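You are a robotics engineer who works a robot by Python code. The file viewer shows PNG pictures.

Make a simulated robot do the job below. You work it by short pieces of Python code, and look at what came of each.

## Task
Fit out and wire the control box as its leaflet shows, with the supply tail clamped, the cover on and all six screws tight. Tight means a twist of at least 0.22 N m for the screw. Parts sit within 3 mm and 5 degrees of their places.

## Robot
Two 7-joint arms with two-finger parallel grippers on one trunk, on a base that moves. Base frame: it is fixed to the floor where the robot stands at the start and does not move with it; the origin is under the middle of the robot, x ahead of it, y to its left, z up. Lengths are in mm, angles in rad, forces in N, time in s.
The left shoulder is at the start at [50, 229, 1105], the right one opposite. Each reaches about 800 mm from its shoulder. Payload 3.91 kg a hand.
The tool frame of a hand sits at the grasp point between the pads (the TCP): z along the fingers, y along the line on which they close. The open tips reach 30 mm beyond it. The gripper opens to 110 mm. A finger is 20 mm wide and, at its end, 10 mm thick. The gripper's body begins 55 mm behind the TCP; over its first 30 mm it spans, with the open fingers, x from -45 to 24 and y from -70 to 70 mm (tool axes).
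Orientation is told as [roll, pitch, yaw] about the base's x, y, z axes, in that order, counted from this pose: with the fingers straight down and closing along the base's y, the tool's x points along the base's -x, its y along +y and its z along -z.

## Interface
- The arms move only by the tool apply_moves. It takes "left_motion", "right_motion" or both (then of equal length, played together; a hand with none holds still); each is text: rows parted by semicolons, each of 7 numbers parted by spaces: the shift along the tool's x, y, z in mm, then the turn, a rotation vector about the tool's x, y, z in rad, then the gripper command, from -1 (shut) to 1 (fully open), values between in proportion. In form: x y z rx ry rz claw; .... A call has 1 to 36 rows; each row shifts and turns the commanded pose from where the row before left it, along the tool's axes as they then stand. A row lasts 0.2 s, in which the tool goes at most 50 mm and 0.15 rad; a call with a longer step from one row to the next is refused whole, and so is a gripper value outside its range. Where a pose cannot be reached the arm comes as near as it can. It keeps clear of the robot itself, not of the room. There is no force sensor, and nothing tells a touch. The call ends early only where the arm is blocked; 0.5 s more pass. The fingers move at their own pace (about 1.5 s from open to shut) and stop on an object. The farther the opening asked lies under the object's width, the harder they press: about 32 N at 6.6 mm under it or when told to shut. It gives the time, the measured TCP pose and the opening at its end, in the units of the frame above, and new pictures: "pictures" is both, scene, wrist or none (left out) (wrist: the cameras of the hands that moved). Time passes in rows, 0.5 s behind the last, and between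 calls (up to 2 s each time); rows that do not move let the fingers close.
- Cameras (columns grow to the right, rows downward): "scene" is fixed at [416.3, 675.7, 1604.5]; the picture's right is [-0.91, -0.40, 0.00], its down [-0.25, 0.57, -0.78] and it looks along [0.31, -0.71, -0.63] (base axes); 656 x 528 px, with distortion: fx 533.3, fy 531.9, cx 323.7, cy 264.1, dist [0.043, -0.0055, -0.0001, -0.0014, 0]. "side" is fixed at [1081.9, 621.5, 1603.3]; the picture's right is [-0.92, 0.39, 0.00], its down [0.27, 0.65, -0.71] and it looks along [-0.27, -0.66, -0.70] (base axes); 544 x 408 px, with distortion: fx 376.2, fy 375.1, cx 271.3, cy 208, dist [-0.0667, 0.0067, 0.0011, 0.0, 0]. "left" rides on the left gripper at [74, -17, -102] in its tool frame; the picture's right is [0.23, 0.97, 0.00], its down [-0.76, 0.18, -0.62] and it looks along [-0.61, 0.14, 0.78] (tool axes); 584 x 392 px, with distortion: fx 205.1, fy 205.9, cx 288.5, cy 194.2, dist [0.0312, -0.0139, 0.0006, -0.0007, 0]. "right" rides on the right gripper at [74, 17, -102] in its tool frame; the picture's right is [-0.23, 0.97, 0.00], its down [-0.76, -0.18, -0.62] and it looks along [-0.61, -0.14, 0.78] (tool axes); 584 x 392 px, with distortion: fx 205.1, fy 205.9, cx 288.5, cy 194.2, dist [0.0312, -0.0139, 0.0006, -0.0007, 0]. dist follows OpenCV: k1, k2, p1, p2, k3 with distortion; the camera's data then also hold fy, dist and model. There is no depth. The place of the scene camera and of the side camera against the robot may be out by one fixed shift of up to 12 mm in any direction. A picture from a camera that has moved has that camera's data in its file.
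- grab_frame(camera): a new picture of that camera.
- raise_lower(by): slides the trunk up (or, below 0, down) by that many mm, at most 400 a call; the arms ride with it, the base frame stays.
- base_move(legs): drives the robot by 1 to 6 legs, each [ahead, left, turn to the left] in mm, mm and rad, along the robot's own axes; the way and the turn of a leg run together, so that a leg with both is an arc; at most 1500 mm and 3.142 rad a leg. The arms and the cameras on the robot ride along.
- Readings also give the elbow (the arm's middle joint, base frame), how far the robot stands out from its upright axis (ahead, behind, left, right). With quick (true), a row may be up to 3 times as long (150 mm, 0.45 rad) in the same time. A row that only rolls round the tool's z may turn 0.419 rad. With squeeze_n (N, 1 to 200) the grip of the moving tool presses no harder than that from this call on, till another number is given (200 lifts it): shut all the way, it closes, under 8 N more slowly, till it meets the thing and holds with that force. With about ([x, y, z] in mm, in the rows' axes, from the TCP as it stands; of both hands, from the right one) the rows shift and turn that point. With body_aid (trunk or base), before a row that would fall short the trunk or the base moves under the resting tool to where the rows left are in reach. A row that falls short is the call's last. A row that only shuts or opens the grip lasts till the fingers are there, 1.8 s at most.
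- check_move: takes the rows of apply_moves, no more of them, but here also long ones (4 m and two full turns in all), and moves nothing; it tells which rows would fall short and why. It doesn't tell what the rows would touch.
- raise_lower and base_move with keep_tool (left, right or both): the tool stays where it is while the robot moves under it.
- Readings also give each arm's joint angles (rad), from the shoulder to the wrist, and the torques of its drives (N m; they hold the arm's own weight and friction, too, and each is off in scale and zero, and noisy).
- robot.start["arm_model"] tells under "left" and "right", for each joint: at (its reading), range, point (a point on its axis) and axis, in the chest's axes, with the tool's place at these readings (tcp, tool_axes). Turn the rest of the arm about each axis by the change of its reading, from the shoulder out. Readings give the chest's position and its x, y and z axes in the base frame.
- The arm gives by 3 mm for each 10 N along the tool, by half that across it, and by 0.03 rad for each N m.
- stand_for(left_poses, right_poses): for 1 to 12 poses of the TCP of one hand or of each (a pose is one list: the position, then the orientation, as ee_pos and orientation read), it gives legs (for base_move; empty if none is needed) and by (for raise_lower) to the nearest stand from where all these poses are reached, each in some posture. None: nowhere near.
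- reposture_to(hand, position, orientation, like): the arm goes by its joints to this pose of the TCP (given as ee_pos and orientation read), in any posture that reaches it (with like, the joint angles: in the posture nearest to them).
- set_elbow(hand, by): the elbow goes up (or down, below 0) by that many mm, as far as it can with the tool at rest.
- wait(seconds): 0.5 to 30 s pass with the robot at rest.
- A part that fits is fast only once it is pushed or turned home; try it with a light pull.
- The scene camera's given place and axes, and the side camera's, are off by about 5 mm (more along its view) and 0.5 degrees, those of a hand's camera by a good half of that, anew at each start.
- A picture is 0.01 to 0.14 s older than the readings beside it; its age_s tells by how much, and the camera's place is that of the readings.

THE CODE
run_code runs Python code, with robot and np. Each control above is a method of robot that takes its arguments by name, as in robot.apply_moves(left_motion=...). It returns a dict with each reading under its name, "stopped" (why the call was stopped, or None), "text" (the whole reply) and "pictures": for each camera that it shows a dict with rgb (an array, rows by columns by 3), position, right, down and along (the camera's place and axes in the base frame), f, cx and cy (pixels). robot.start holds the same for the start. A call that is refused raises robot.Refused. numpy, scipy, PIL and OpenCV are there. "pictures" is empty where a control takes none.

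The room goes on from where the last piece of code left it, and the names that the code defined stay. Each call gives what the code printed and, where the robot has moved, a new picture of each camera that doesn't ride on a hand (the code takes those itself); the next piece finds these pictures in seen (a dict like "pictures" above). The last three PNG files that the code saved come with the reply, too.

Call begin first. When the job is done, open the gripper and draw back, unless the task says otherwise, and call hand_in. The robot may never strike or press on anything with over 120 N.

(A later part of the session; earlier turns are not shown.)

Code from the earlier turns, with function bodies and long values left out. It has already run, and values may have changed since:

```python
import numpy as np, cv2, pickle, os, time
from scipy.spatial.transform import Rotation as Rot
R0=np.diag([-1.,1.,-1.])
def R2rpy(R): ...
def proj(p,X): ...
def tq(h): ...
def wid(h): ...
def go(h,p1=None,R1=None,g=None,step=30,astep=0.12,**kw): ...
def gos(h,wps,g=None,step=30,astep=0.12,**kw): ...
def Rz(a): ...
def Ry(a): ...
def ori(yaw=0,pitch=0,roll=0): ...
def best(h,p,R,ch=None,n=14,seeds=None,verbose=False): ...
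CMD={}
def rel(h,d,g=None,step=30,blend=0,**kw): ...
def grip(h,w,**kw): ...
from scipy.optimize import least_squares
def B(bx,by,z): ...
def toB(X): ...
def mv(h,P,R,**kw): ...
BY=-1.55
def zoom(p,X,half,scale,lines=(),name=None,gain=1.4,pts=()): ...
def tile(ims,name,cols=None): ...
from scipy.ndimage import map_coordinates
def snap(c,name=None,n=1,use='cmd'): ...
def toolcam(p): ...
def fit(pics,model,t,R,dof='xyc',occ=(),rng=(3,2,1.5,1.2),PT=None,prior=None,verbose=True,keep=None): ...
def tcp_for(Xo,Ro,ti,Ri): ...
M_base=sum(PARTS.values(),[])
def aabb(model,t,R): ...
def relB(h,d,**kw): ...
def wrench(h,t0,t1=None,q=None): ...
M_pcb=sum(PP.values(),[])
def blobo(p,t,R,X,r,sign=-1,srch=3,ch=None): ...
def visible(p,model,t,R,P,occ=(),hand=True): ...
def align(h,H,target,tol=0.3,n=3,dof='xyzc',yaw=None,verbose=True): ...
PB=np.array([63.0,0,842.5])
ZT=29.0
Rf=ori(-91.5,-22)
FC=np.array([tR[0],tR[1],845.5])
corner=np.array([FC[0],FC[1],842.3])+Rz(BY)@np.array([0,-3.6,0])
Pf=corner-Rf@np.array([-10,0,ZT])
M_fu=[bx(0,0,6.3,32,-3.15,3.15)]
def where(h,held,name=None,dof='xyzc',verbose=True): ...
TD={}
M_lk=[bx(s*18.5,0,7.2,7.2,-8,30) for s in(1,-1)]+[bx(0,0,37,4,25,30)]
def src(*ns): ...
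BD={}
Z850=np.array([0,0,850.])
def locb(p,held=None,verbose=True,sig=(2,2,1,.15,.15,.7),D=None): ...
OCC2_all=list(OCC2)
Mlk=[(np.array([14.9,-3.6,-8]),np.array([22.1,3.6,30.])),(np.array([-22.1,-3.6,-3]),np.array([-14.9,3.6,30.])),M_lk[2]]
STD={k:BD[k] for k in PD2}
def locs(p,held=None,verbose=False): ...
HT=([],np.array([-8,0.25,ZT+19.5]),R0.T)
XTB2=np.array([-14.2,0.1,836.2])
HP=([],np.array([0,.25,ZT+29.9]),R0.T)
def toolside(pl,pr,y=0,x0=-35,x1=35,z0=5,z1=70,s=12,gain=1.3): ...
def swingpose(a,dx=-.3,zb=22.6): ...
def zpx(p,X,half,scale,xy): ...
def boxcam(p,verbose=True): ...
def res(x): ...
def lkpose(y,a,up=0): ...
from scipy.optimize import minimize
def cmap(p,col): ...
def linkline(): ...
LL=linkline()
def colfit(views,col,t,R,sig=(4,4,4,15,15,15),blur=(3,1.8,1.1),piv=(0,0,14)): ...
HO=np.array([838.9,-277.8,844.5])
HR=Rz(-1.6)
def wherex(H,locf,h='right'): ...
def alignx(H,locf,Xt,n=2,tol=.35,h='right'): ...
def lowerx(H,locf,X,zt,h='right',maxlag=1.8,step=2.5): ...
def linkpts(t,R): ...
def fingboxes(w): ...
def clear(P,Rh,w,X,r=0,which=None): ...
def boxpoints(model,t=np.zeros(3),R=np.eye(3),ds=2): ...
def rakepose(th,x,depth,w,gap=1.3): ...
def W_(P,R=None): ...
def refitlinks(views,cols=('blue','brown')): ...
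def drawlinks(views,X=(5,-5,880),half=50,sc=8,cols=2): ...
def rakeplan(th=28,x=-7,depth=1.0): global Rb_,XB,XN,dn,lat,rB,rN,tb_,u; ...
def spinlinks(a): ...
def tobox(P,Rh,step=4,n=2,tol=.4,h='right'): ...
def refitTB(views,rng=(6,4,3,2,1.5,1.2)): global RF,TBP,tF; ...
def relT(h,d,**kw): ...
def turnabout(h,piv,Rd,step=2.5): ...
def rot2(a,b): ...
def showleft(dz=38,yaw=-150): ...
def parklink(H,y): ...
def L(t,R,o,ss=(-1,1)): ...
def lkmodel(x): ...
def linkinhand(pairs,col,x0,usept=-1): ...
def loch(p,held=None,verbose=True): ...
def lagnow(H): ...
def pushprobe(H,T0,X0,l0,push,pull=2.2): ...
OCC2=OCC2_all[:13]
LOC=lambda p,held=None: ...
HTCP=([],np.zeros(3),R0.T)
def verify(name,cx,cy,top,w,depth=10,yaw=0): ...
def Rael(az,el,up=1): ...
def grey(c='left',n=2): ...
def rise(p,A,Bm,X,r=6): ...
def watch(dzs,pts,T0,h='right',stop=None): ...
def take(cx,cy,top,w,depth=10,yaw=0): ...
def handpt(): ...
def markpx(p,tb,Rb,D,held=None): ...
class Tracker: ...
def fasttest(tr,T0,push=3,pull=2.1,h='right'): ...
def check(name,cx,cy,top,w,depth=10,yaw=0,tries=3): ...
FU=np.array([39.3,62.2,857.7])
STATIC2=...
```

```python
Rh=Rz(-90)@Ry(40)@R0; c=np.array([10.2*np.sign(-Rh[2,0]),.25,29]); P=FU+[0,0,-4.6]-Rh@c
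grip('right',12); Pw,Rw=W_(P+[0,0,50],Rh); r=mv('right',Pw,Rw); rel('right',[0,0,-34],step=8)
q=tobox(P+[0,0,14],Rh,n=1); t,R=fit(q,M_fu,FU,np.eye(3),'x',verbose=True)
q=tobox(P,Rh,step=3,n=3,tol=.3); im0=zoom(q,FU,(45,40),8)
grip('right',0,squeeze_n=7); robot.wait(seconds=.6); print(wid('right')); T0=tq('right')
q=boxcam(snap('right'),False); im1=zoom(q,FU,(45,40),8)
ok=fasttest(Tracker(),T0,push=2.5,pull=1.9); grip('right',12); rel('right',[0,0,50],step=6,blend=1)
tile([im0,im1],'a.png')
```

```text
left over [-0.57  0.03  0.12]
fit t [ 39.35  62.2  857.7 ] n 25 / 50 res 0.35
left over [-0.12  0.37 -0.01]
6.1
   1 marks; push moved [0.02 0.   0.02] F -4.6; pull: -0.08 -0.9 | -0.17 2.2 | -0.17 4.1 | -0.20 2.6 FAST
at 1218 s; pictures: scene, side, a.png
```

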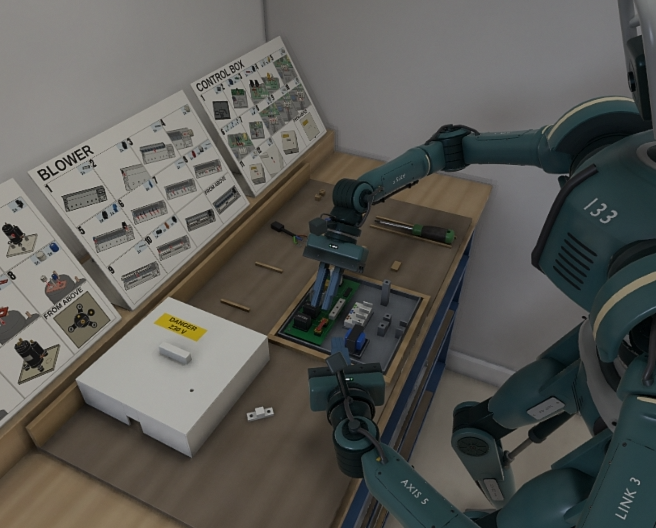

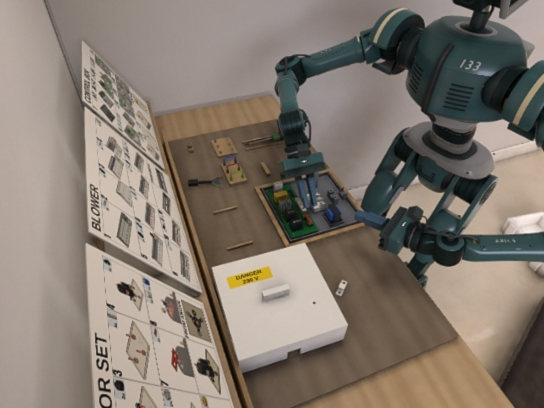

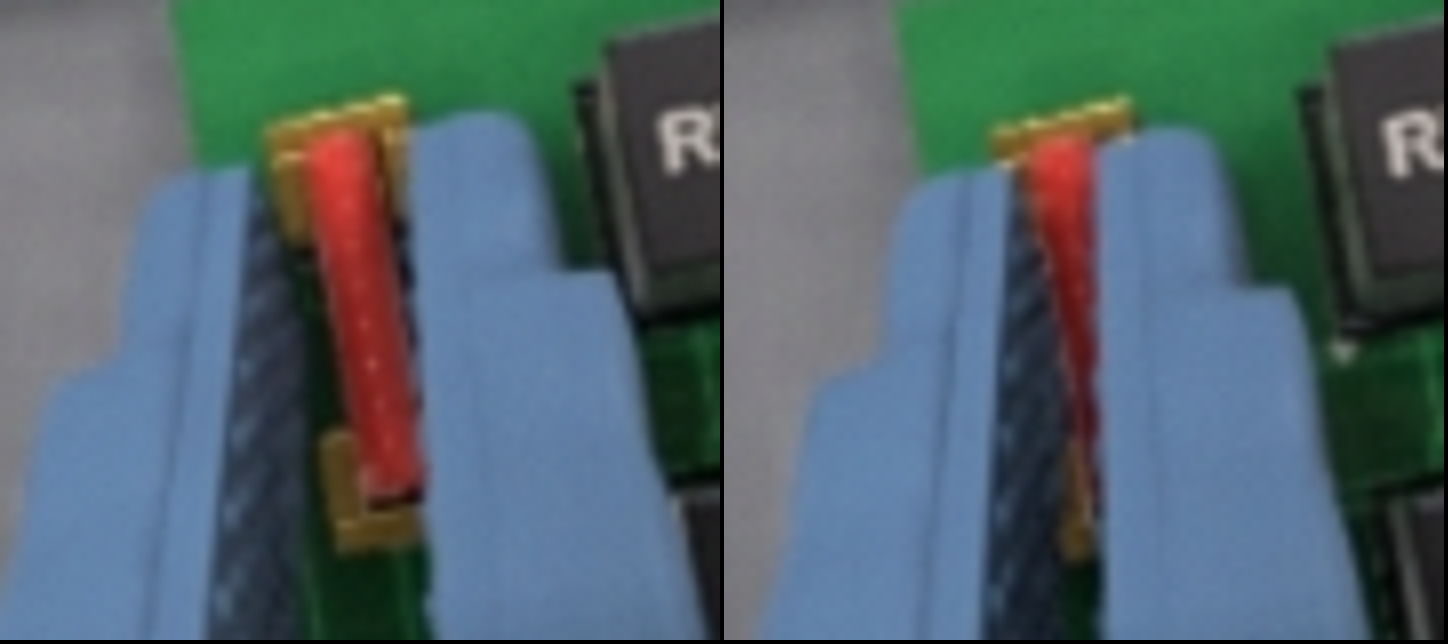

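```python
def reseat(name,cx,cy,top,w,depth=10,yaw=0):
    print('==',name); Xt=np.array([cx,cy,top-depth+ZT])-Rz(yaw)@np.array([0,.25,0])
    if abs(wid('right')-w-5.5)>1: grip('right',w+5.5)
    mv('right',B(*Xt)+[0,0,45],ori(BY+yaw)); go('right',B(*Xt)+[0,0,depth+8],step=8)
    align('right',HTCP,Xt+[0,0,depth+8],n=1,verbose=False); rel('right',[0,0,-depth-8],step=4)
    p,X,_=align('right',HTCP,Xt,n=3,tol=.25,verbose=False)
    grip('right',0,squeeze_n=200); T0=tq('right'); tr=Tracker(); tot=0
    for i in range(7):
        rel('right',[0,0,1],step=2); tot+=1; m=tr(); print('  up',tot,'moved',m.round(2),'F %.1f'%wrench('right',T0)[0][2])
        if m[2]>3.6: break
    rel('right',[0,0,-tot-.8],step=2); grip('right',w+5.5)
    if m[2]<3: print('did not come out'); rel('right',[0,0,45],step=8,blend=1); return False
    for i in range(3):
        p,X,_=align('right',HTCP,Xt,n=3,tol=.25,verbose=False)
        grip('right',0,squeeze_n=7); robot.wait(seconds=.6); T0=tq('right'); print('off',(X-Xt).round(2),'w',wid('right'))
        ok=fasttest(Tracker(),T0,push=3.5,pull=2.2); grip('right',w+5.5)
        if ok: break
    rel('right',[0,0,45],step=8,blend=1); return ok
print(reseat('white',71.1,-77.7,880.7,11.5))
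```

```text
== white
  up 1 moved [ 0.    0.   -0.01] F 3.2
  up 2 moved [0.43 0.37 1.61] F 0.9
  up 3 moved [0.46 0.4  2.48] F 1.2
  up 4 moved [0.52 0.48 3.74] F 1.0
off [-0.27 -0.16  0.67] w 11.4
   7 marks; push moved [-0.16 -0.12 -0.04] F -8.3; pull: 0.12 1.3 | 0.11 0.3 | 0.11 4.5 | 0.10 7.5 FAST
True
at 1238 s; pictures: scene, side
```

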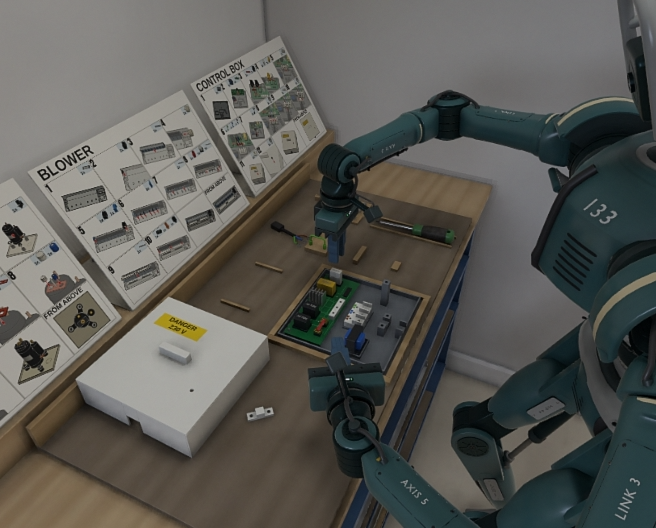

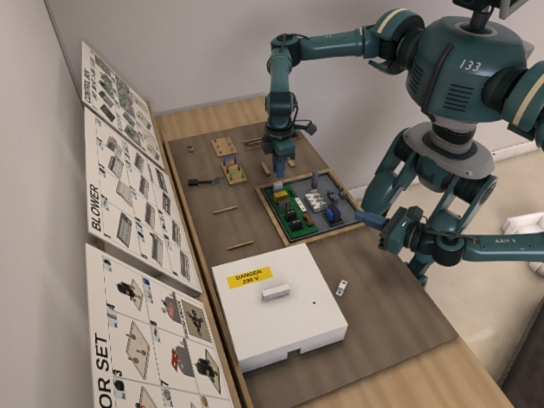

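```python
print(reseat('yellow',77.1,-41.8,873,17.4))
STDonly=dict(STD)
LOC=locs
_T=Tracker
class Tracker(_T):
    def __init__(s,D=None,held=None,h='right'): _T.__init__(s,D or TRD,held,h)
TRD=STD
print(reseat('block',-14.1,0.2,854.2,36,depth=10,yaw=-90))
```

```text
== yellow
  up 1 moved [ 0.    0.01 -0.02] F 0.2
  up 2 moved [ 0.02  0.02 -0.03] F 3.9
  up 3 moved [ 0.01  0.01 -0.02] F 7.2
  up 4 moved [0.09 0.26 3.78] F 1.4
off [ 0.09 -0.37  0.92] w 17.5
   8 marks; push moved [-0.25  0.52 -0.03] F -8.0; pull: -0.02 -1.5 | -0.02 -0.1 | 0.09 1.9 | 1.06 1.3 LOOSE
off [-0.05 -0.02 -0.03] w 18.0
   7 marks; push moved [-0.22 -0.14  0.05] F -8.9; pull: 0.13 -0.5 | 0.09 2.9 | 0.10 6.5 | 0.14 6.3 FAST
True
== block
  up 1 moved [-0.01  0.   -0.  ] F 7.4
  up 2 moved [-0.01  0.    0.02] F 9.0
  up 3 moved [0.38 0.22 3.69] F -0.8
off [ 0.03  0.04 -0.21] w 35.9
   7 marks; push moved [-0.03 -0.07  0.09] F -8.4; pull: -0.16 0.9 | -0.15 4.2 | -0.16 7.5 | -0.10 9.1 FAST
True
at 1281 s; pictures: scene, side
```

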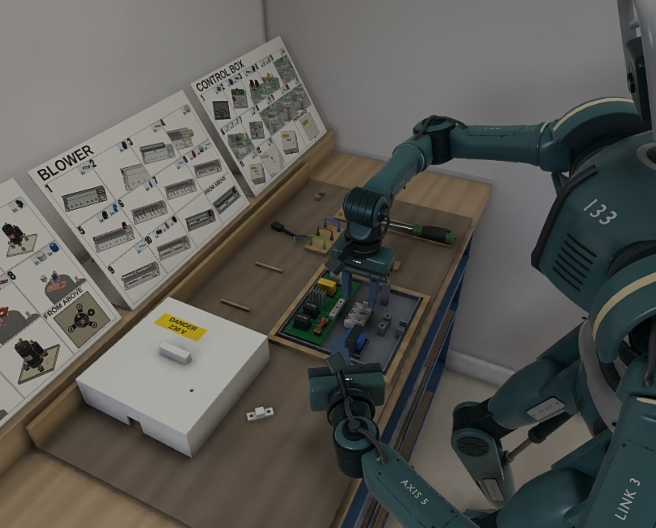

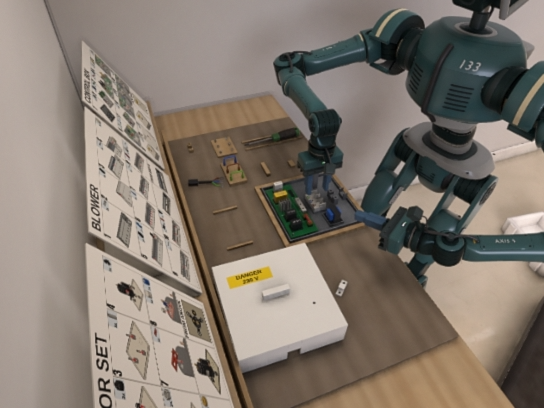

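```python
OCC2=OCC2_all[:13]; HOCC=[]
YL={'green':40,'brown':0,'blue':-40}
def ferrfit(pr,col,x0=(0,0)):
    pt=toolcam(pr); vis=LL[:,0]<-12; x=np.array(x0,float)
    for b in(2,1.2):
        M=cv2.GaussianBlur(cmap(pt,col),(0,0),b)
        def f(y):
            t,R=lkmodel([y[0],23,0,y[1]*2,0,.25]); return -map_coordinates(M,proj(pt,LL[vis]@R.T+t)[:,::-1].T,order=1).mean()+.001*(y**2).sum()
        x=minimize(f,x,method='Powell',options=dict(xtol=1e-3,ftol=1e-7)).x
    return x[0],x[1]*2
def picklink(nm):
    global HOCC
    y=YL[nm]; HOCC=[b for k,v in YL.items() for b in aabb(Mlk,np.array([0,v,0.]),np.eye(3))]
    H0=([],np.array([0,.25,51.]),R0.T); P,R=tcp_for(HO+HR@np.array([0,y,0]),HR,H0[1],H0[2])
    c=CMD['right'][0]; go('right',[c[0],c[1],975],step=20); grip('right',14,squeeze_n=200)
    r=mv('right',[P[0],P[1],975],R); go('right',P+[0,0,16],R,step=10)
    p,X,Rn=wherex(H0,loch); rel('right',HR@(np.array([0,y,0])-X),step=4)
    p,X,Rn=alignx(H0,loch,[0,y,0],n=2)
    grip('right',0,squeeze_n=15); robot.wait(seconds=.5); p,X,Rn=wherex(H0,loch); print('width',wid('right'))
    rel('right',[0,0,12],step=3); rel('right',[0,0,38],step=10,blend=1); YL.pop(nm)
    return np.array([X[0],.25,51+X[2]])
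def hoverlink(nm,ti,y):
    H=(H_lk,ti,R0.T); XT=np.array([14.5,y,854.3]); P,R=tcp_for(B(*XT)+[0,0,14],Rz(BY),H[1],H[2])
    gos('right',[(CMD['right'][0]*[1,1,0]+[0,0,975],R),([P[0],P[1],975],R)],step=25); go('right',P+[0,0,22],R,step=12)
    p,X,Rn=where('right',H); dx,sw=ferrfit(p,nm,(ti[0],0)); print('by colour: dx %.2f swing %.1f'%(dx,sw),'by holder',ti.round(2))
    t1,R1=lkmodel([ti[0],ti[2]-28,0,0,0,.25]); t2,R2=lkmodel([dx,23,0,sw,0,.25])
    tile([zoom(toolcam(p),[18.5,.35,42],(16,22),14,lines=L(t_,R_,0,(-1,))) for t_,R_ in((t1,R1),(t2,R2))],'a.png'); return XT
H_lk=[(np.array([14.9,-3.6,-3]),np.array([22.1,3.6,30.])),(np.array([-22.1,-3.6,-3]),np.array([-14.9,3.6,30.])),M_lk[2]]
LOC=lambda p,held=None: locb(p,held,False,D={**BD,**STD})
ti=picklink('green'); XT=hoverlink('green',ti,-17.75)
```

```text
no marks
no marks
  holder [0. 0. 0.] -1.6 [-0.05  0.89  0.  ] -1.59 [-0.05  0.89  0.  ] -1.59
part in box [ 0.36 38.96 15.96] rot [-0.03  0.06  0.04]
no marks
no marks
  holder [0. 0. 0.] -1.6 [0.44 0.31 0.  ] -1.65 [0.44 0.31 0.  ] -1.65
part in box [-0.93 41.15 -0.35] rot [-0.03  0.09  0.1 ]
no marks
no marks
  holder [0. 0. 0.] -1.6 [0.88 0.05 0.  ] -1.65 [0.88 0.05 0.  ] -1.65
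part in box [-0.34 39.74  0.35] rot [-0.03  0.06  0.1 ]
no marks
no marks
  holder [0. 0. 0.] -1.6 [0.64 0.35 0.  ] -1.58 [0.64 0.35 0.  ] -1.58
part in box [-0.03 39.43  0.29] rot [-0.03  0.06  0.03]
width 2.7
part [ 13.81 -18.79 888.38] yaw 0.03 | true-cmd [-0.59 -0.97 -1.88] true-meas [-0.53  0.85  0.37] w 3.0
by colour: dx -2.03 swing 1.8 by holder [-0.03  0.25 51.29]
at 1298 s; pictures: scene, side, a.png
```

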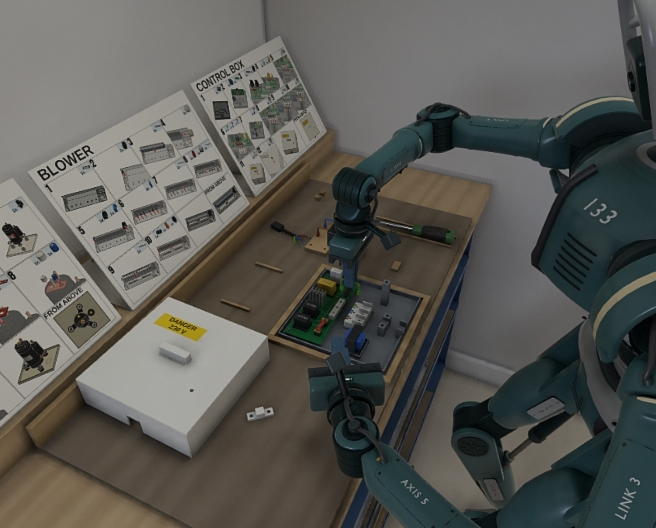

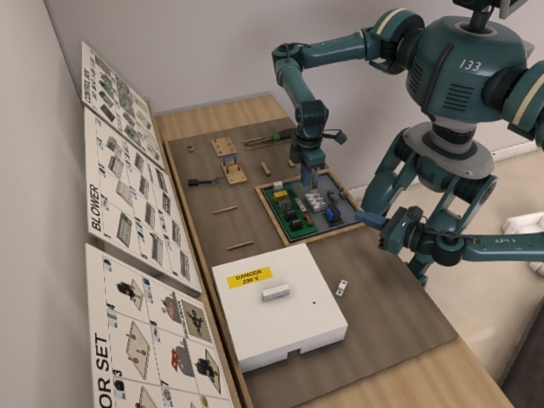

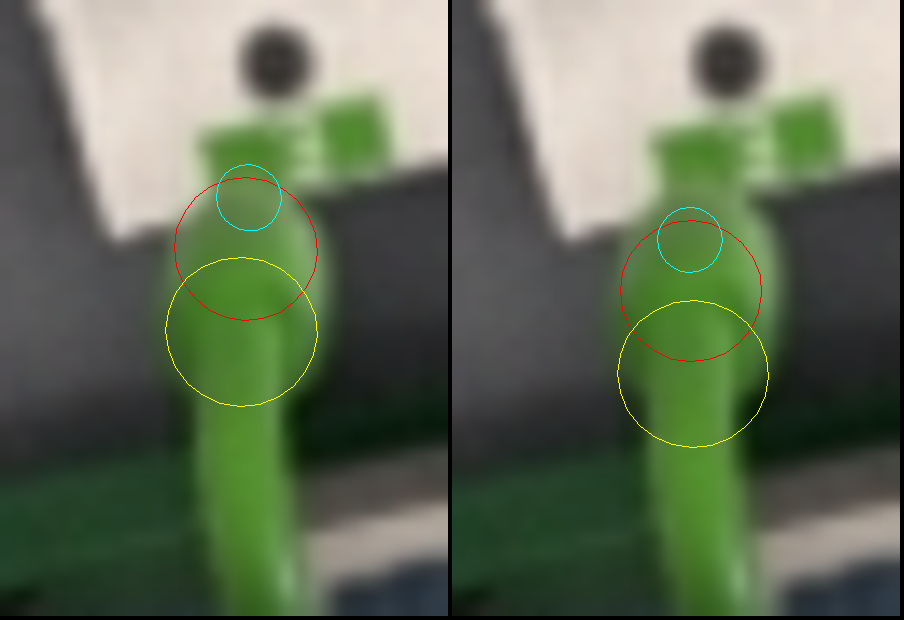

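```python
TBD={k:BD[k] for k in TD}
def linktest(H,T0,push=3,pull=2.1):
    h='right'; tr=Tracker(STD,H); t2=Tracker(TBD,H)
    rel(h,[0,0,-push],step=2); a=tr(); b=t2(); Fp=wrench(h,T0)[0][2]; rel(h,[0,0,push+min(0,a[2])],step=2); out=[]; tot=0
    for i in range(4):
        if i: rel(h,[0,0,pull/3],step=2); tot+=pull/3
        out.append((tr()[2]-a[2],t2()[2]-b[2],wrench(h,T0)[0][2]))
        if out[-1][0]>.7: break
    ok=out[-1][0]<.45; print('   marks %d/%d; push moved'%(len(tr.ob),len(t2.ob)),a.round(2),'F %.1f; pull (box, block, F):'%Fp,' | '.join('%.2f %.2f %.1f'%x for x in out),'FAST' if ok else 'LOOSE')
    rel(h,[0,0,-tot-(0 if ok else .7)],step=2); return ok
def insertlink(H,XT):
    p,X,Rn=where('right',H); relB('right',XT+[0,0,10.5]-X,step=6)
    p,X,Rn=align('right',H,XT+[0,0,10.5],n=3); T0=tq('right'); l0=(p['true']-p['cmd'][0])[2]
    for i in range(8):
        dz=min(2.5,X[2]-XT[2]+.1)
        if dz<.3: break
        rel('right',[0,0,-dz],step=2); p,X,Rn=where('right',H,verbose=False); lag=(p['true']-p['cmd'][0])[2]-l0; print('part',X.round(2),'lag %.1f'%lag,wrench('right',T0)[0].round(1))
        if lag>2.2: break
    return p,X,T0,lag
H=(H_lk,np.array([-.15,.4,51.2]),R0.T)
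p,X,T0,lag=insertlink(H,XT)
if X[2]<855.5: ok=linktest(H,T0)
```

```text
part [ 13.93 -18.64 888.47] yaw 0.02 | true-cmd [-0.59 -0.97 -1.88] true-meas [-0.53  0.85  0.37] w 3.0
part [ 14.5  -17.13 864.54] yaw 0.12 | true-cmd [-0.76 -0.44 -2.14] true-meas [ 0.4   0.66 -0.36] w 3.0
part [ 14.44 -17.46 864.75] yaw 0.08 | true-cmd [-0.86 -0.14 -2.19] true-meas [ 0.38  0.34 -0.15] w 3.0
part [ 14.53 -17.54 864.28] lag 2.0 [ 0.4  1.9 -1.2]
part [ 14.64 -17.61 861.87] lag 2.1 [ 0.7  2.3 -1.8]
part [ 14.65 -17.62 859.  ] lag 1.7 [ 0.6  2.  -1.3]
part [ 14.59 -17.66 856.69] lag 1.9 [-0.1  1.6 -0.9]
part [ 14.48 -17.63 854.63] lag 2.4 [ 0.1  1.4 -1.6]
   marks 4/5; push moved [ 0.07 -0.04 -0.4 ] F -10.1; pull (box, block, F): -0.01 -0.06 -2.6 | 0.03 -0.06 -3.8 | 0.03 -0.11 -0.1 | 0.05 0.01 3.4 FAST
at 1305 s; pictures: scene, side
```

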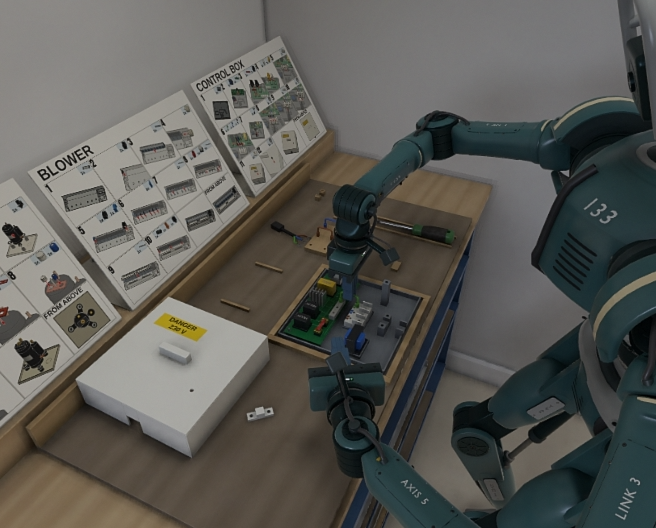

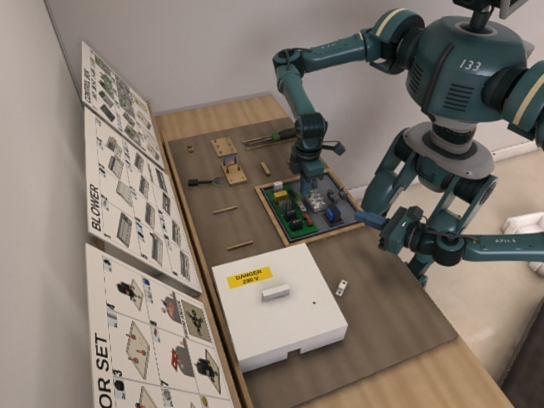

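```python
ok=linktest(H,T0,push=1.0,pull=2.7)
if ok:
    grip('right',7,squeeze_n=200); rel('right',[0,0,45],step=8,blend=1); OCC2+=aabb(H_lk,XT,np.eye(3))
    ti=picklink('blue'); XT=hoverlink('blue',ti,.25)
```

```text
marks 4/5; push moved [ 0.05 -0.02 -0.01] F -3.0; pull (box, block, F): 0.01 -0.05 -4.1 | -0.02 -0.04 -3.7 | -0.05 0.01 0.2 | 0.01 0.04 2.9 FAST
  holder [ 0.02  1.65 -0.21] -1.62 [-0.05  1.54 -0.21] -1.67 [-0.03  1.63 -0.19] -1.67
part in box [ -0.01 -41.72  16.16] rot [-0.03 -0.06  0.08]
  holder [-0.49  0.76 -0.3 ] -1.67 [-0.52  0.68 -0.3 ] -1.67 [-0.5   0.75 -0.3 ] -1.67
part in box [  0.52 -39.25   0.22] rot [-0.03 -0.03  0.08]
  holder [-0.38  1.13 -0.35] -1.65 [-0.43  1.06 -0.35] -1.66 [-0.4   1.12 -0.36] -1.67
part in box [  0.12 -40.34   0.17] rot [-0.02 -0.06  0.08]
  holder [-0.08  1.46 -0.29] -1.62 [-0.17  1.38 -0.29] -1.69 [-0.14  1.45 -0.29] -1.69
part in box [ -0.14 -40.64   0.08] rot [ 0.   -0.06  0.1 ]
width 2.8
part [ 13.86  -0.94 889.53] yaw 0.06 | true-cmd [-0.62 -1.12 -0.77] true-meas [ 0.15  0.04 -1.7 ] w 2.9
by colour: dx -1.38 swing -0.1 by holder [-0.14  0.25 51.08]
at 1325 s; pictures: scene, side, a.png
```

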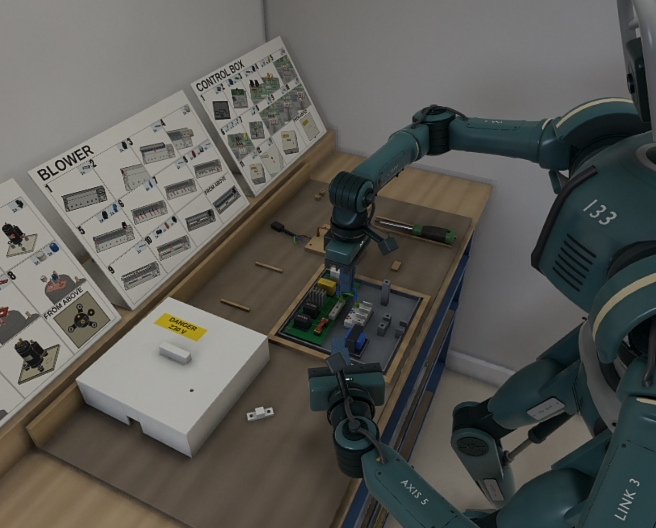

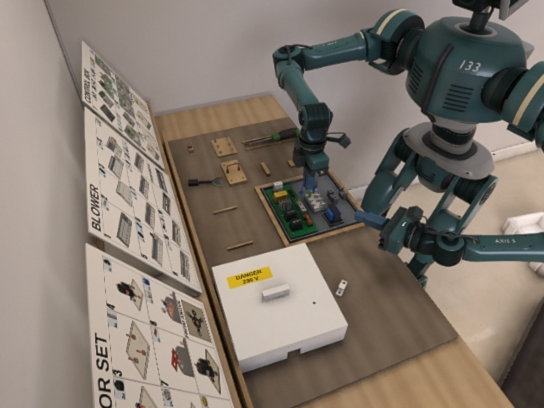

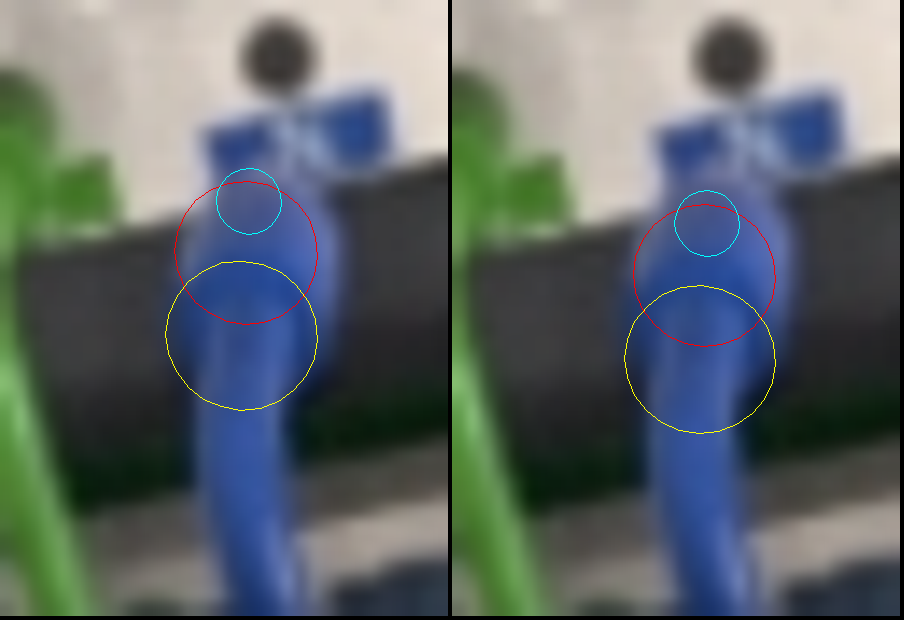

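```python
H=(H_lk,np.array([-.05,.95,51.1]),R0.T)
p,X,T0,lag=insertlink(H,XT)
if X[2]<855.5:
    ok=linktest(H,T0,push=3,pull=2.6)
    if ok:
        grip('right',7,squeeze_n=200); rel('right',[0,0,45],step=8,blend=1); OCC2+=aabb(H_lk,XT,np.eye(3))
        ti=picklink('brown'); XT=hoverlink('brown',ti,18.25)
```

```text
part [ 13.77  -0.24 889.5 ] yaw 0.06 | true-cmd [-0.62 -1.12 -0.77] true-meas [ 0.15  0.04 -1.7 ] w 2.9
part [ 15.47   0.62 866.12] yaw -0.01 | true-cmd [ 0.36 -0.8   0.55] true-meas [ 0.57  1.12 -1.18] w 2.9
part [ 14.67   0.52 865.2 ] yaw 0.04 | true-cmd [ 0.52 -0.54  0.95] true-meas [0.05 1.04 0.3 ] w 2.9
part [ 14.12  -0.95 862.29] lag -0.4 [1.3 2.9 0.2]
part [ 14.43  -0.75 860.22] lag 0.0 [ 1.5  2.8 -0.5]
part [ 14.43   0.05 857.04] lag -0.7 [ 0.6  2.9 -0.5]
part [ 14.41   0.04 854.73] lag -0.5 [ 0.4  3.  -0.5]
part [ 14.87   0.1  854.65] lag -0.0 [-2.1  0.2 -3.8]
part [ 14.89   0.11 854.63] lag 0.4 [-2.   0.2 -3. ]
part [ 14.88   0.11 854.62] lag 0.8 [-2.9 -0.1 -3.4]
part [ 14.61   0.06 854.95] lag 1.6 [-1.6  2.5 -5.7]
   marks 2/4; push moved [ 0.19  0.65 -0.09] F -13.4; pull (box, block, F): -0.17 -0.19 -7.2 | -0.24 -0.20 -4.4 | -0.13 -0.15 -0.9 | 0.12 0.14 0.1 FAST
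  holder [-0.09  1.68 -0.15] -1.62 [-0.21  1.51 -0.15] -1.73 [-0.14  1.66 -0.13] -1.71
part in box [ 0.16 -1.94 16.44] rot [0.01 0.02 0.17]
  holder [-0.32  1.96  0.11] -1.57 [-0.37  1.8   0.11] -1.69 [-0.35  1.94  0.13] -1.67
part in box [ 0.35 -0.48 -0.17] rot [0.01 0.01 0.13]
  holder [-0.35  1.85  0.29] -1.56 [-0.4   1.73  0.29] -1.72 [-0.4   1.83  0.34] -1.69
part in box [-0.02  0.36 -0.36] rot [0.04 0.01 0.14]
  holder [-0.21  1.35  0.53] -1.6 [-0.26  1.23  0.53] -1.73 [-0.26  1.33  0.62] -1.71
part in box [-0.16  0.64 -0.41] rot [0.04 0.01 0.17]
  holder [-0.44  1.1  -0.02] -1.72 [-0.44  1.03 -0.02] -1.72 [-0.44  1.1  -0.03] -1.72
part in box [-0.16  0.86  0.46] rot [0.03 0.01 0.18]
width 3.0
part [ 14.68  16.57 890.69] yaw 0.04 | true-cmd [ 0.2  -1.6   0.41] true-meas [ 0.29  1.14 -0.06] w 3.0
by colour: dx -1.62 swing 2.0 by holder [-0.16  0.25 51.46]
at 1353 s; pictures: scene, side, a.png
```

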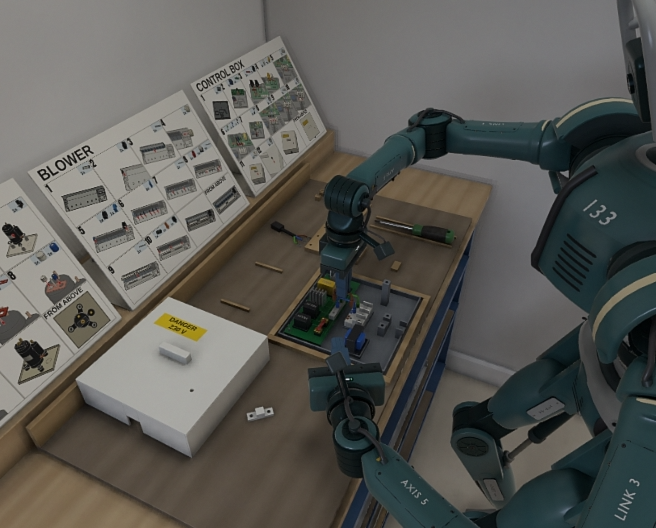

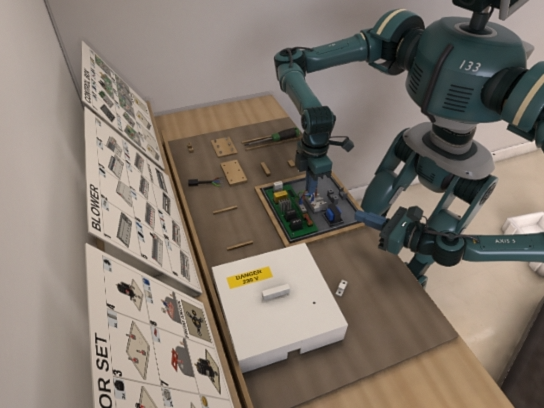

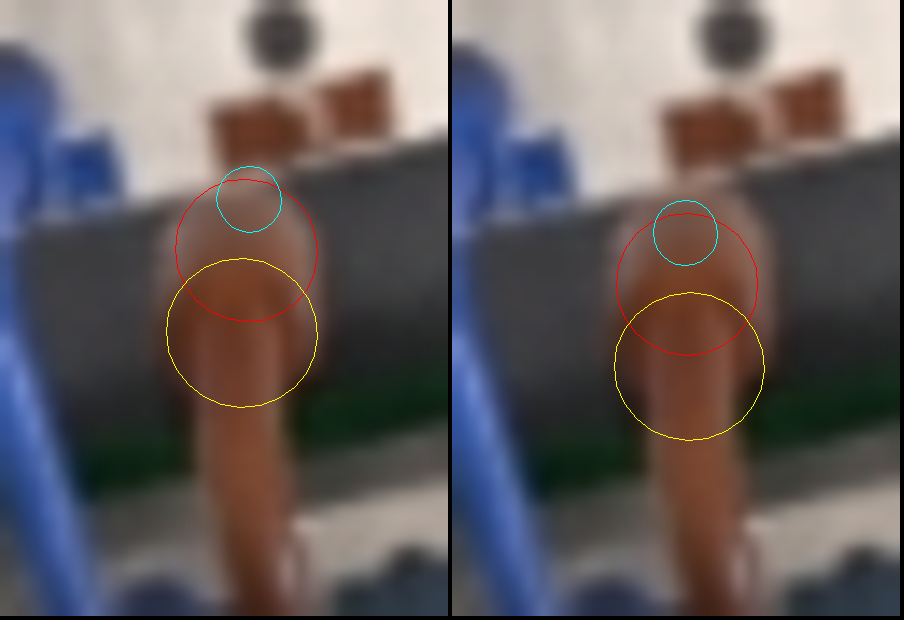

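```python
def linktest(H,T0,push=3.2,lagt=-2.5):
    h='right'; tr=Tracker(STD,H); t2=Tracker(TBD,H); p,X,_=where(h,H,verbose=False); lag=(p['true']-p['cmd'][0])[2]
    d=min(0,lag-push); rel(h,[0,0,d],step=2); a=tr(); b=t2(); Fp=wrench(h,T0)[0][2]; lag=lag-d+a[2]
    rel(h,[0,0,lag],step=2); out=[]; tot=0
    for i in range(5):
        if i: rel(h,[0,0,-lagt/4],step=2); tot+=-lagt/4
        out.append((tr()[2]-a[2],t2()[2]-b[2],wrench(h,T0)[0][2]))
        if out[-1][0]>.7: break
    ok=out[-1][0]<.45; print('   marks %d/%d; push moved'%(len(tr.ob),len(t2.ob)),a.round(2),'F %.1f; pull (box, block, F):'%Fp,' | '.join('%.2f %.2f %.1f'%x for x in out),'FAST' if ok else 'LOOSE')
    rel(h,[0,0,-tot-(0 if ok else .7)],step=2); return ok
def insertlink(H,XT):
    p,X,Rn=where('right',H); relB('right',XT+[0,0,10.5]-X,step=6)
    p,X,Rn=align('right',H,XT+[0,0,10.5],n=3); T0=tq('right')
    for i in range(5):
        dz=min(2.5,X[2]-XT[2]+.1)
        if dz<.9: break
        rel('right',[0,0,-dz],step=2); p,X,Rn=where('right',H,verbose=False); lag=(p['true']-p['cmd'][0])[2]; print('part',X.round(2),'lag %.1f'%lag,wrench('right',T0)[0].round(1))
        if lag>2.5: break
    return p,X,T0,lag
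H=(H_lk,np.array([-.3,-.05,51.3]),R0.T)
p,X,T0,lag=insertlink(H,XT)
if X[2]<855.7:
    ok=linktest(H,T0)
    if ok:
        grip('right',7,squeeze_n=200); rel('right',[0,0,30],step=8,blend=1); OCC2+=aabb(H_lk,XT,np.eye(3))
```

```text
part [ 14.81  16.28 890.85] yaw 0.04 | true-cmd [ 0.19 -1.59  0.42] true-meas [ 0.28  1.15 -0.05] w 3.0
part [ 14.1   19.35 864.12] yaw 0.03 | true-cmd [-0.15 -0.45 -0.26] true-meas [0.59 1.27 1.42] w 3.0
part [ 14.38  18.71 864.35] yaw 0.02 | true-cmd [-0.29  0.01 -0.71] true-meas [-0.08  2.02 -0.35] w 3.0
part [ 14.53  18.36 865.38] yaw 0.01 | true-cmd [-0.24  0.04 -0.04] true-meas [ 0.46  1.37 -0.42] w 3.0
part [ 14.77  17.95 863.84] lag 0.9 [ 0.8  0.  -1.6]
part [ 14.89  17.76 860.29] lag -0.1 [ 0.8  2.5 -1.8]
part [ 14.41  17.67 857.88] lag -0.0 [ 1.1  2.7 -1.9]
part [ 14.66  17.55 856.08] lag 0.7 [ 0.4  1.  -2.2]
part [ 14.73  17.49 855.2 ] lag 1.7 [ 1.1  2.3 -6.4]
   marks 3/2; push moved [-0.18  0.19  0.02] F -10.2; pull (box, block, F): 0.03 -0.19 -0.8 | 0.20 -0.04 0.7 | 1.13 -0.01 0.8 LOOSE
at 1361 s; pictures: scene, side
```

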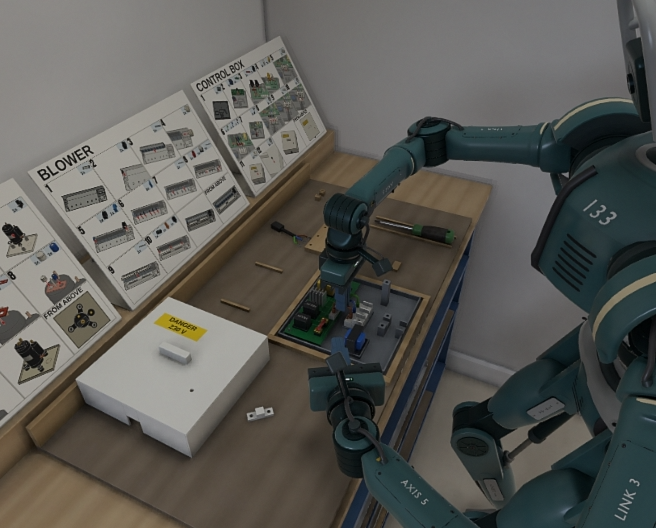

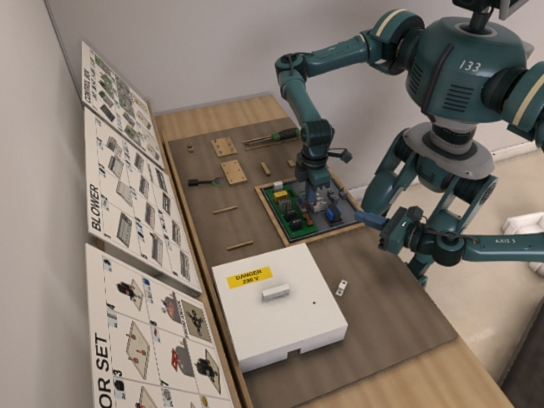

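```python
grip('right',7,squeeze_n=200); rel('right',[0,0,45],step=8,blend=1); OCC2+=aabb(H_lk,XT,np.eye(3)); OCC2_all=list(OCC2)
grip('right',66); LOC=lambda p,held=None: locb(p,held,False,D={**BD,**STD})
def takeTB():
    P,R=tcp_for(B(*XTB2),Rz(BY),HT[1],HT[2]); go('right',P+[0,0,40],R,step=10); p,X,_=where('right',HT,verbose=False)
    relB('right',XTB2+[0,0,14]-X,step=6); align('right',HT,XTB2+[0,0,14],n=1,verbose=False); rel('right',[0,0,-14],step=4); p,X,_=align('right',HT,XTB2,n=3,tol=.2)
    grip('right',0,squeeze_n=7); robot.wait(seconds=.8); print(wid('right')); return tq('right')
T0=takeTB(); tr=Tracker(STD); pA=snap('right'); A=grey('right',3)
for i in range(3):
    rel('right',[0,0,1.1],step=2); m=tr(); print('hand',m.round(2),'F',wrench('right',T0)[0].round(1))
    if wrench('right',T0)[0][2]>5.5: break
Bm=grey('right',3); tb,Rb=locs(pA)
def shift2(p,A,Bm,X,r=4):
    uv=proj(p,X)[0]; yy,xx=np.mgrid[-r:r+1,-r:r+1]; x0,y0=int(uv[0])-r-10,int(uv[1])-r-10; uv=uv-[x0,y0]
    A_,B_=[cv2.GaussianBlur(I,(0,0),.7)[y0:y0+2*r+21,x0:x0+2*r+21] for I in(A,Bm)]
    def sm(I,s): return np.stack([map_coordinates(I[...,k],[uv[1]+yy+s[1],uv[0]+xx+s[0]],order=3) for k in range(3)])
    a=sm(A_,(0,0)); return least_squares(lambda s:(sm(B_,s)-a).ravel(),[0.,0.],jac='3-point').x
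for nm,y in(('green',-17.75),('blue',.25),('brown',18.25)):
    X=tb+Rb@np.array([30,y,880]); print(nm,'far bend moved px',shift2(pA,A,Bm,X).round(2),'; if left behind',(proj(pA,X-[0,0,m[2]])[0]-proj(pA,X)[0]).round(2))
ims=[]
for I in(A,Bm):
    pp=dict(pA); pp['rgb']=I.astype(np.uint8); ims.append(zoom(pp,tb+Rb@np.array([18,0,868]),(50,45),9))
tile(ims,'a.png')
```

```text
part [-14.74  -0.04 836.35] yaw 0.34 | true-cmd [-0.23 -1.19  1.17] true-meas [0.91 1.56 0.54] w 65.6
part [-13.98   0.08 835.94] yaw 0.29 | true-cmd [-0.02 -1.15  0.91] true-meas [0.57 1.73 0.73] w 65.6
part [-13.78   0.34 836.01] yaw 0.27 | true-cmd [ 0.36 -0.91  0.77] true-meas [0.67 1.88 0.7 ] w 65.6
part [-14.71  -0.   835.95] yaw 0.27 | true-cmd [-0.24 -1.04  0.56] true-meas [0.23 1.66 1.14] w 65.6
61.6
hand [-0.18  0.21  0.8 ] F [-1.9 -3.3 -0.2]
hand [-0.12  0.18  1.82] F [-2.6 -3.1  1.6]
hand [-0.13  0.15  2.02] F [-0.2 -0.1  2.9]
green far bend moved px [-2.5   0.72] ; if left behind [ 0.06 -2.04]
blue far bend moved px [-0.62  0.67] ; if left behind [-0.16 -2.03]
brown far bend moved px [ 1.84 -0.7 ] ; if left behind [-0.4  -2.03]
at 1373 s; pictures: scene, side, a.png
```

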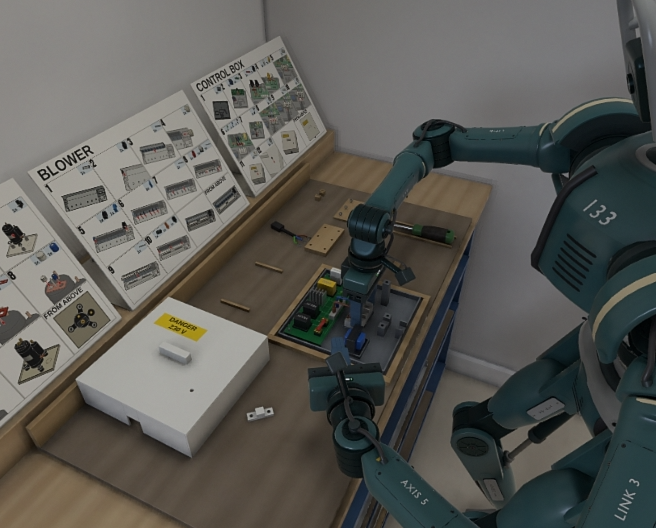

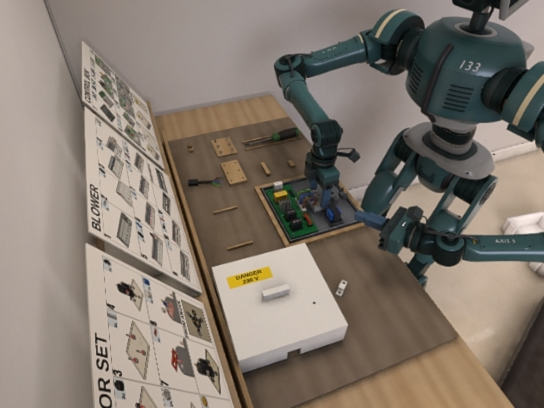

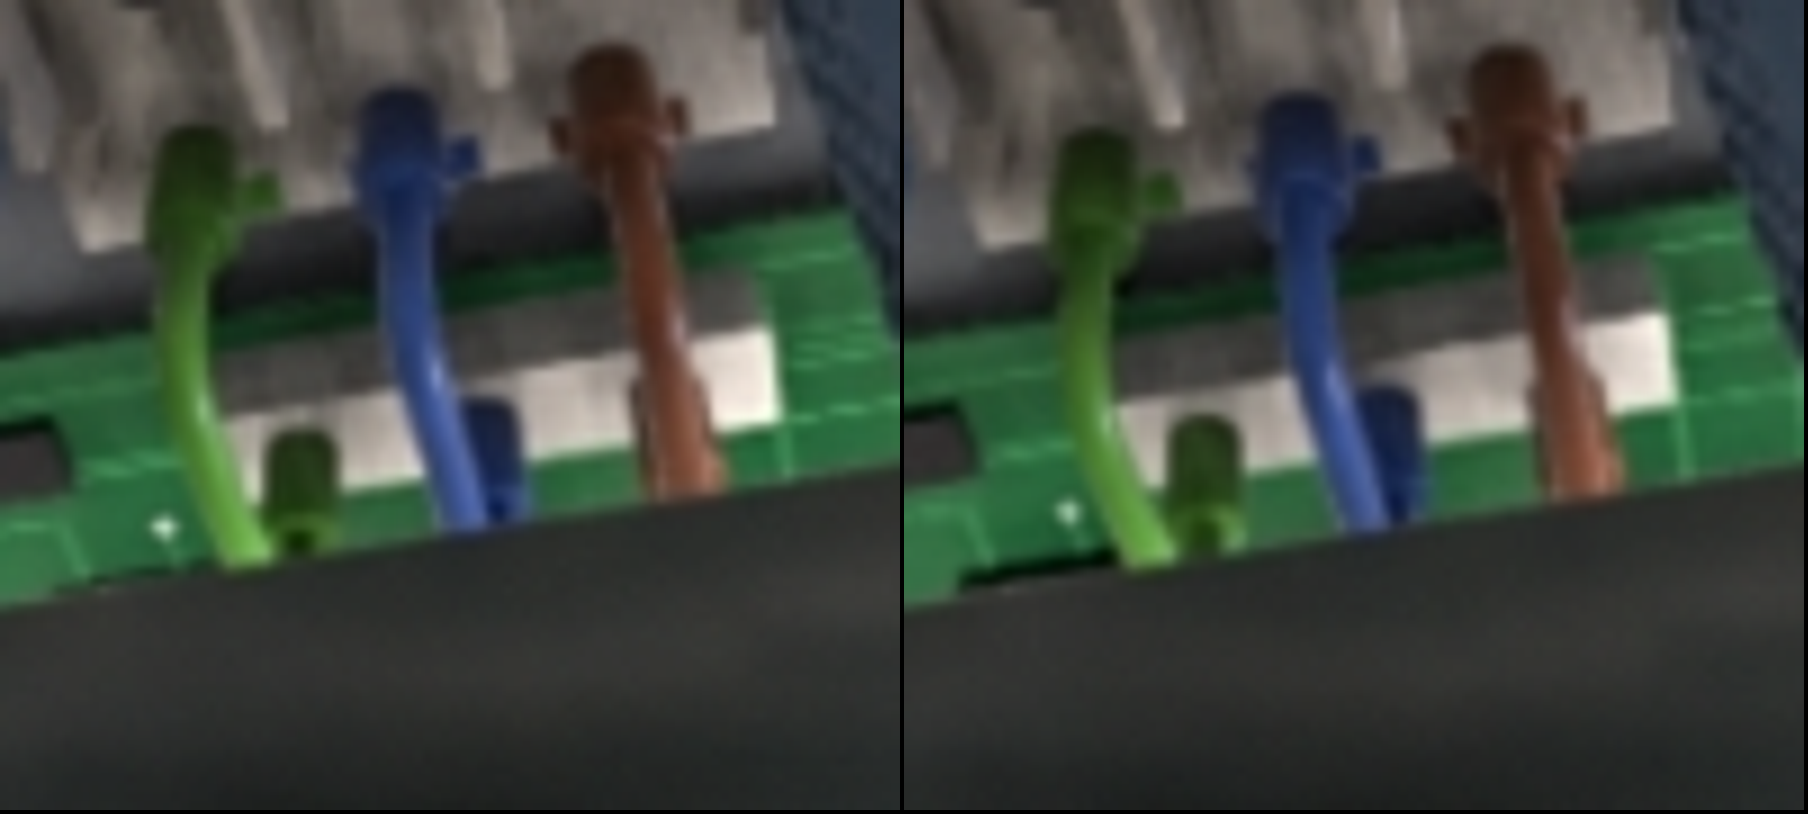

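```python
rel('right',[0,0,-3.0],step=2); grip('right',66); rel('right',[0,0,45],step=8,blend=1)
def tippress(y,fz=8,x=14.5,H=HP):
    X0=np.array([x,y,854.4]); P,R=tcp_for(B(*X0),Rz(BY),H[1],H[2]); 
    go('right',P+[0,0,12],R,step=10); p,Xn,_=where('right',H,verbose=False); relB('right',X0+[0,0,2.5]-Xn,step=4)
    p,Xn,_=align('right',H,X0+[0,0,2.5],n=2,verbose=False); T0=tq('right'); out=[]
    for i in range(7):
        rel('right',[0,0,-2 if i==0 else -1],step=2); p,X,_=where('right',H,verbose=False); lag=(p['true']-p['cmd'][0])[2]; F=wrench('right',T0)[0]; out.append('%.1f/%.1f/%.1f'%(X[2]-X0[2],lag,F[2]))
        if F[2]<-fz or lag>fz*.33+1.5: break
    print('press',y,'over',(Xn-X0).round(2),'end',(X-X0).round(2),' '.join(out)); rel('right',[0,0,14],step=4)
def lifttest(name='a.png',maxF=6,n=4):
    grip('right',66,squeeze_n=200); T0=takeTB(); tr=Tracker(STD); pA=snap('right'); A=grey('right',2); tot=0
    for i in range(n):
        rel('right',[0,0,1],step=2); tot+=1; m=tr(); F=wrench('right',T0)[0]; print('hand',m.round(2),'F',F.round(1))
        if F[2]>maxF or m[2]>1.9: break
    Bm=grey('right',2); tb,Rb=locs(pA)
    for nm,y in(('green',-17.75),('blue',.25),('brown',18.25)):
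        X=tb+Rb@np.array([30,y,856]); print(nm,'far ferrule moved px',shift2(pA,A,Bm,X,3).round(2),'; if left behind',(proj(pA,X-[0,0,m[2]])[0]-proj(pA,X)[0]).round(2))
    ims=[]
    for I in(A,Bm):
        pp=dict(pA); pp['rgb']=I.astype(np.uint8); ims.append(zoom(pp,tb+Rb@np.array([18,0,862]),(48,30),9))
    tile(ims,name,cols=1); rel('right',[0,0,-tot],step=2); return T0
grip('right',0,squeeze_n=200); tippress(-17.75); tippress(.25); rel('right',[0,0,10])
T0=lifttest()
```

```text
press -17.75 over [-0.66 -0.37  2.58] end [-0.64 -0.24  0.23] 0.8/1.5/-2.0 0.4/2.1/-4.0 0.2/2.9/-9.4
press 0.25 over [-0.48 -0.12  2.58] end [-0.82 -0.25 -0.2 ] 1.4/0.8/-1.9 0.6/1.0/-2.4 0.2/1.6/-3.9 0.0/2.4/-7.9 -0.2/3.2/-11.0
part [-14.74   0.61 835.13] yaw 0.38 | true-cmd [ 0.04 -0.69 -0.45] true-meas [0.73 0.76 0.53] w 66.0
part [-14.32   1.   836.47] yaw 0.36 | true-cmd [-0.05  0.22 -0.18] true-meas [ 0.56 -0.76 -0.43] w 66.0
part [-13.94   0.08 836.68] yaw 0.34 | true-cmd [0.24 0.02 0.25] true-meas [0.03 1.91 0.58] w 66.0
part [-13.91  -0.02 836.76] yaw 0.33 | true-cmd [ 0.47 -0.11  0.72] true-meas [0.16 1.81 0.56] w 66.0
59.3
hand [ 0.01 -0.01 -0.  ] F [-0.3 -1.1  0.1]
hand [-0.07 -0.    0.82] F [-0.7 -2.4  2.6]
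hand [-0.09  0.01  1.83] F [-0.5 -2.1  2.1]
hand [-0.1   0.06  3.3 ] F [-0.6 -2.5  2.3]
green far ferrule moved px [ 0.39 -1.14] ; if left behind [ 0.09 -2.6 ]
blue far ferrule moved px [-0.41 -1.15] ; if left behind [-0.2  -2.59]
brown far ferrule moved px [-0.03 -0.03] ; if left behind [-0.5  -2.58]
at 1401 s; pictures: scene, side, a.png
```

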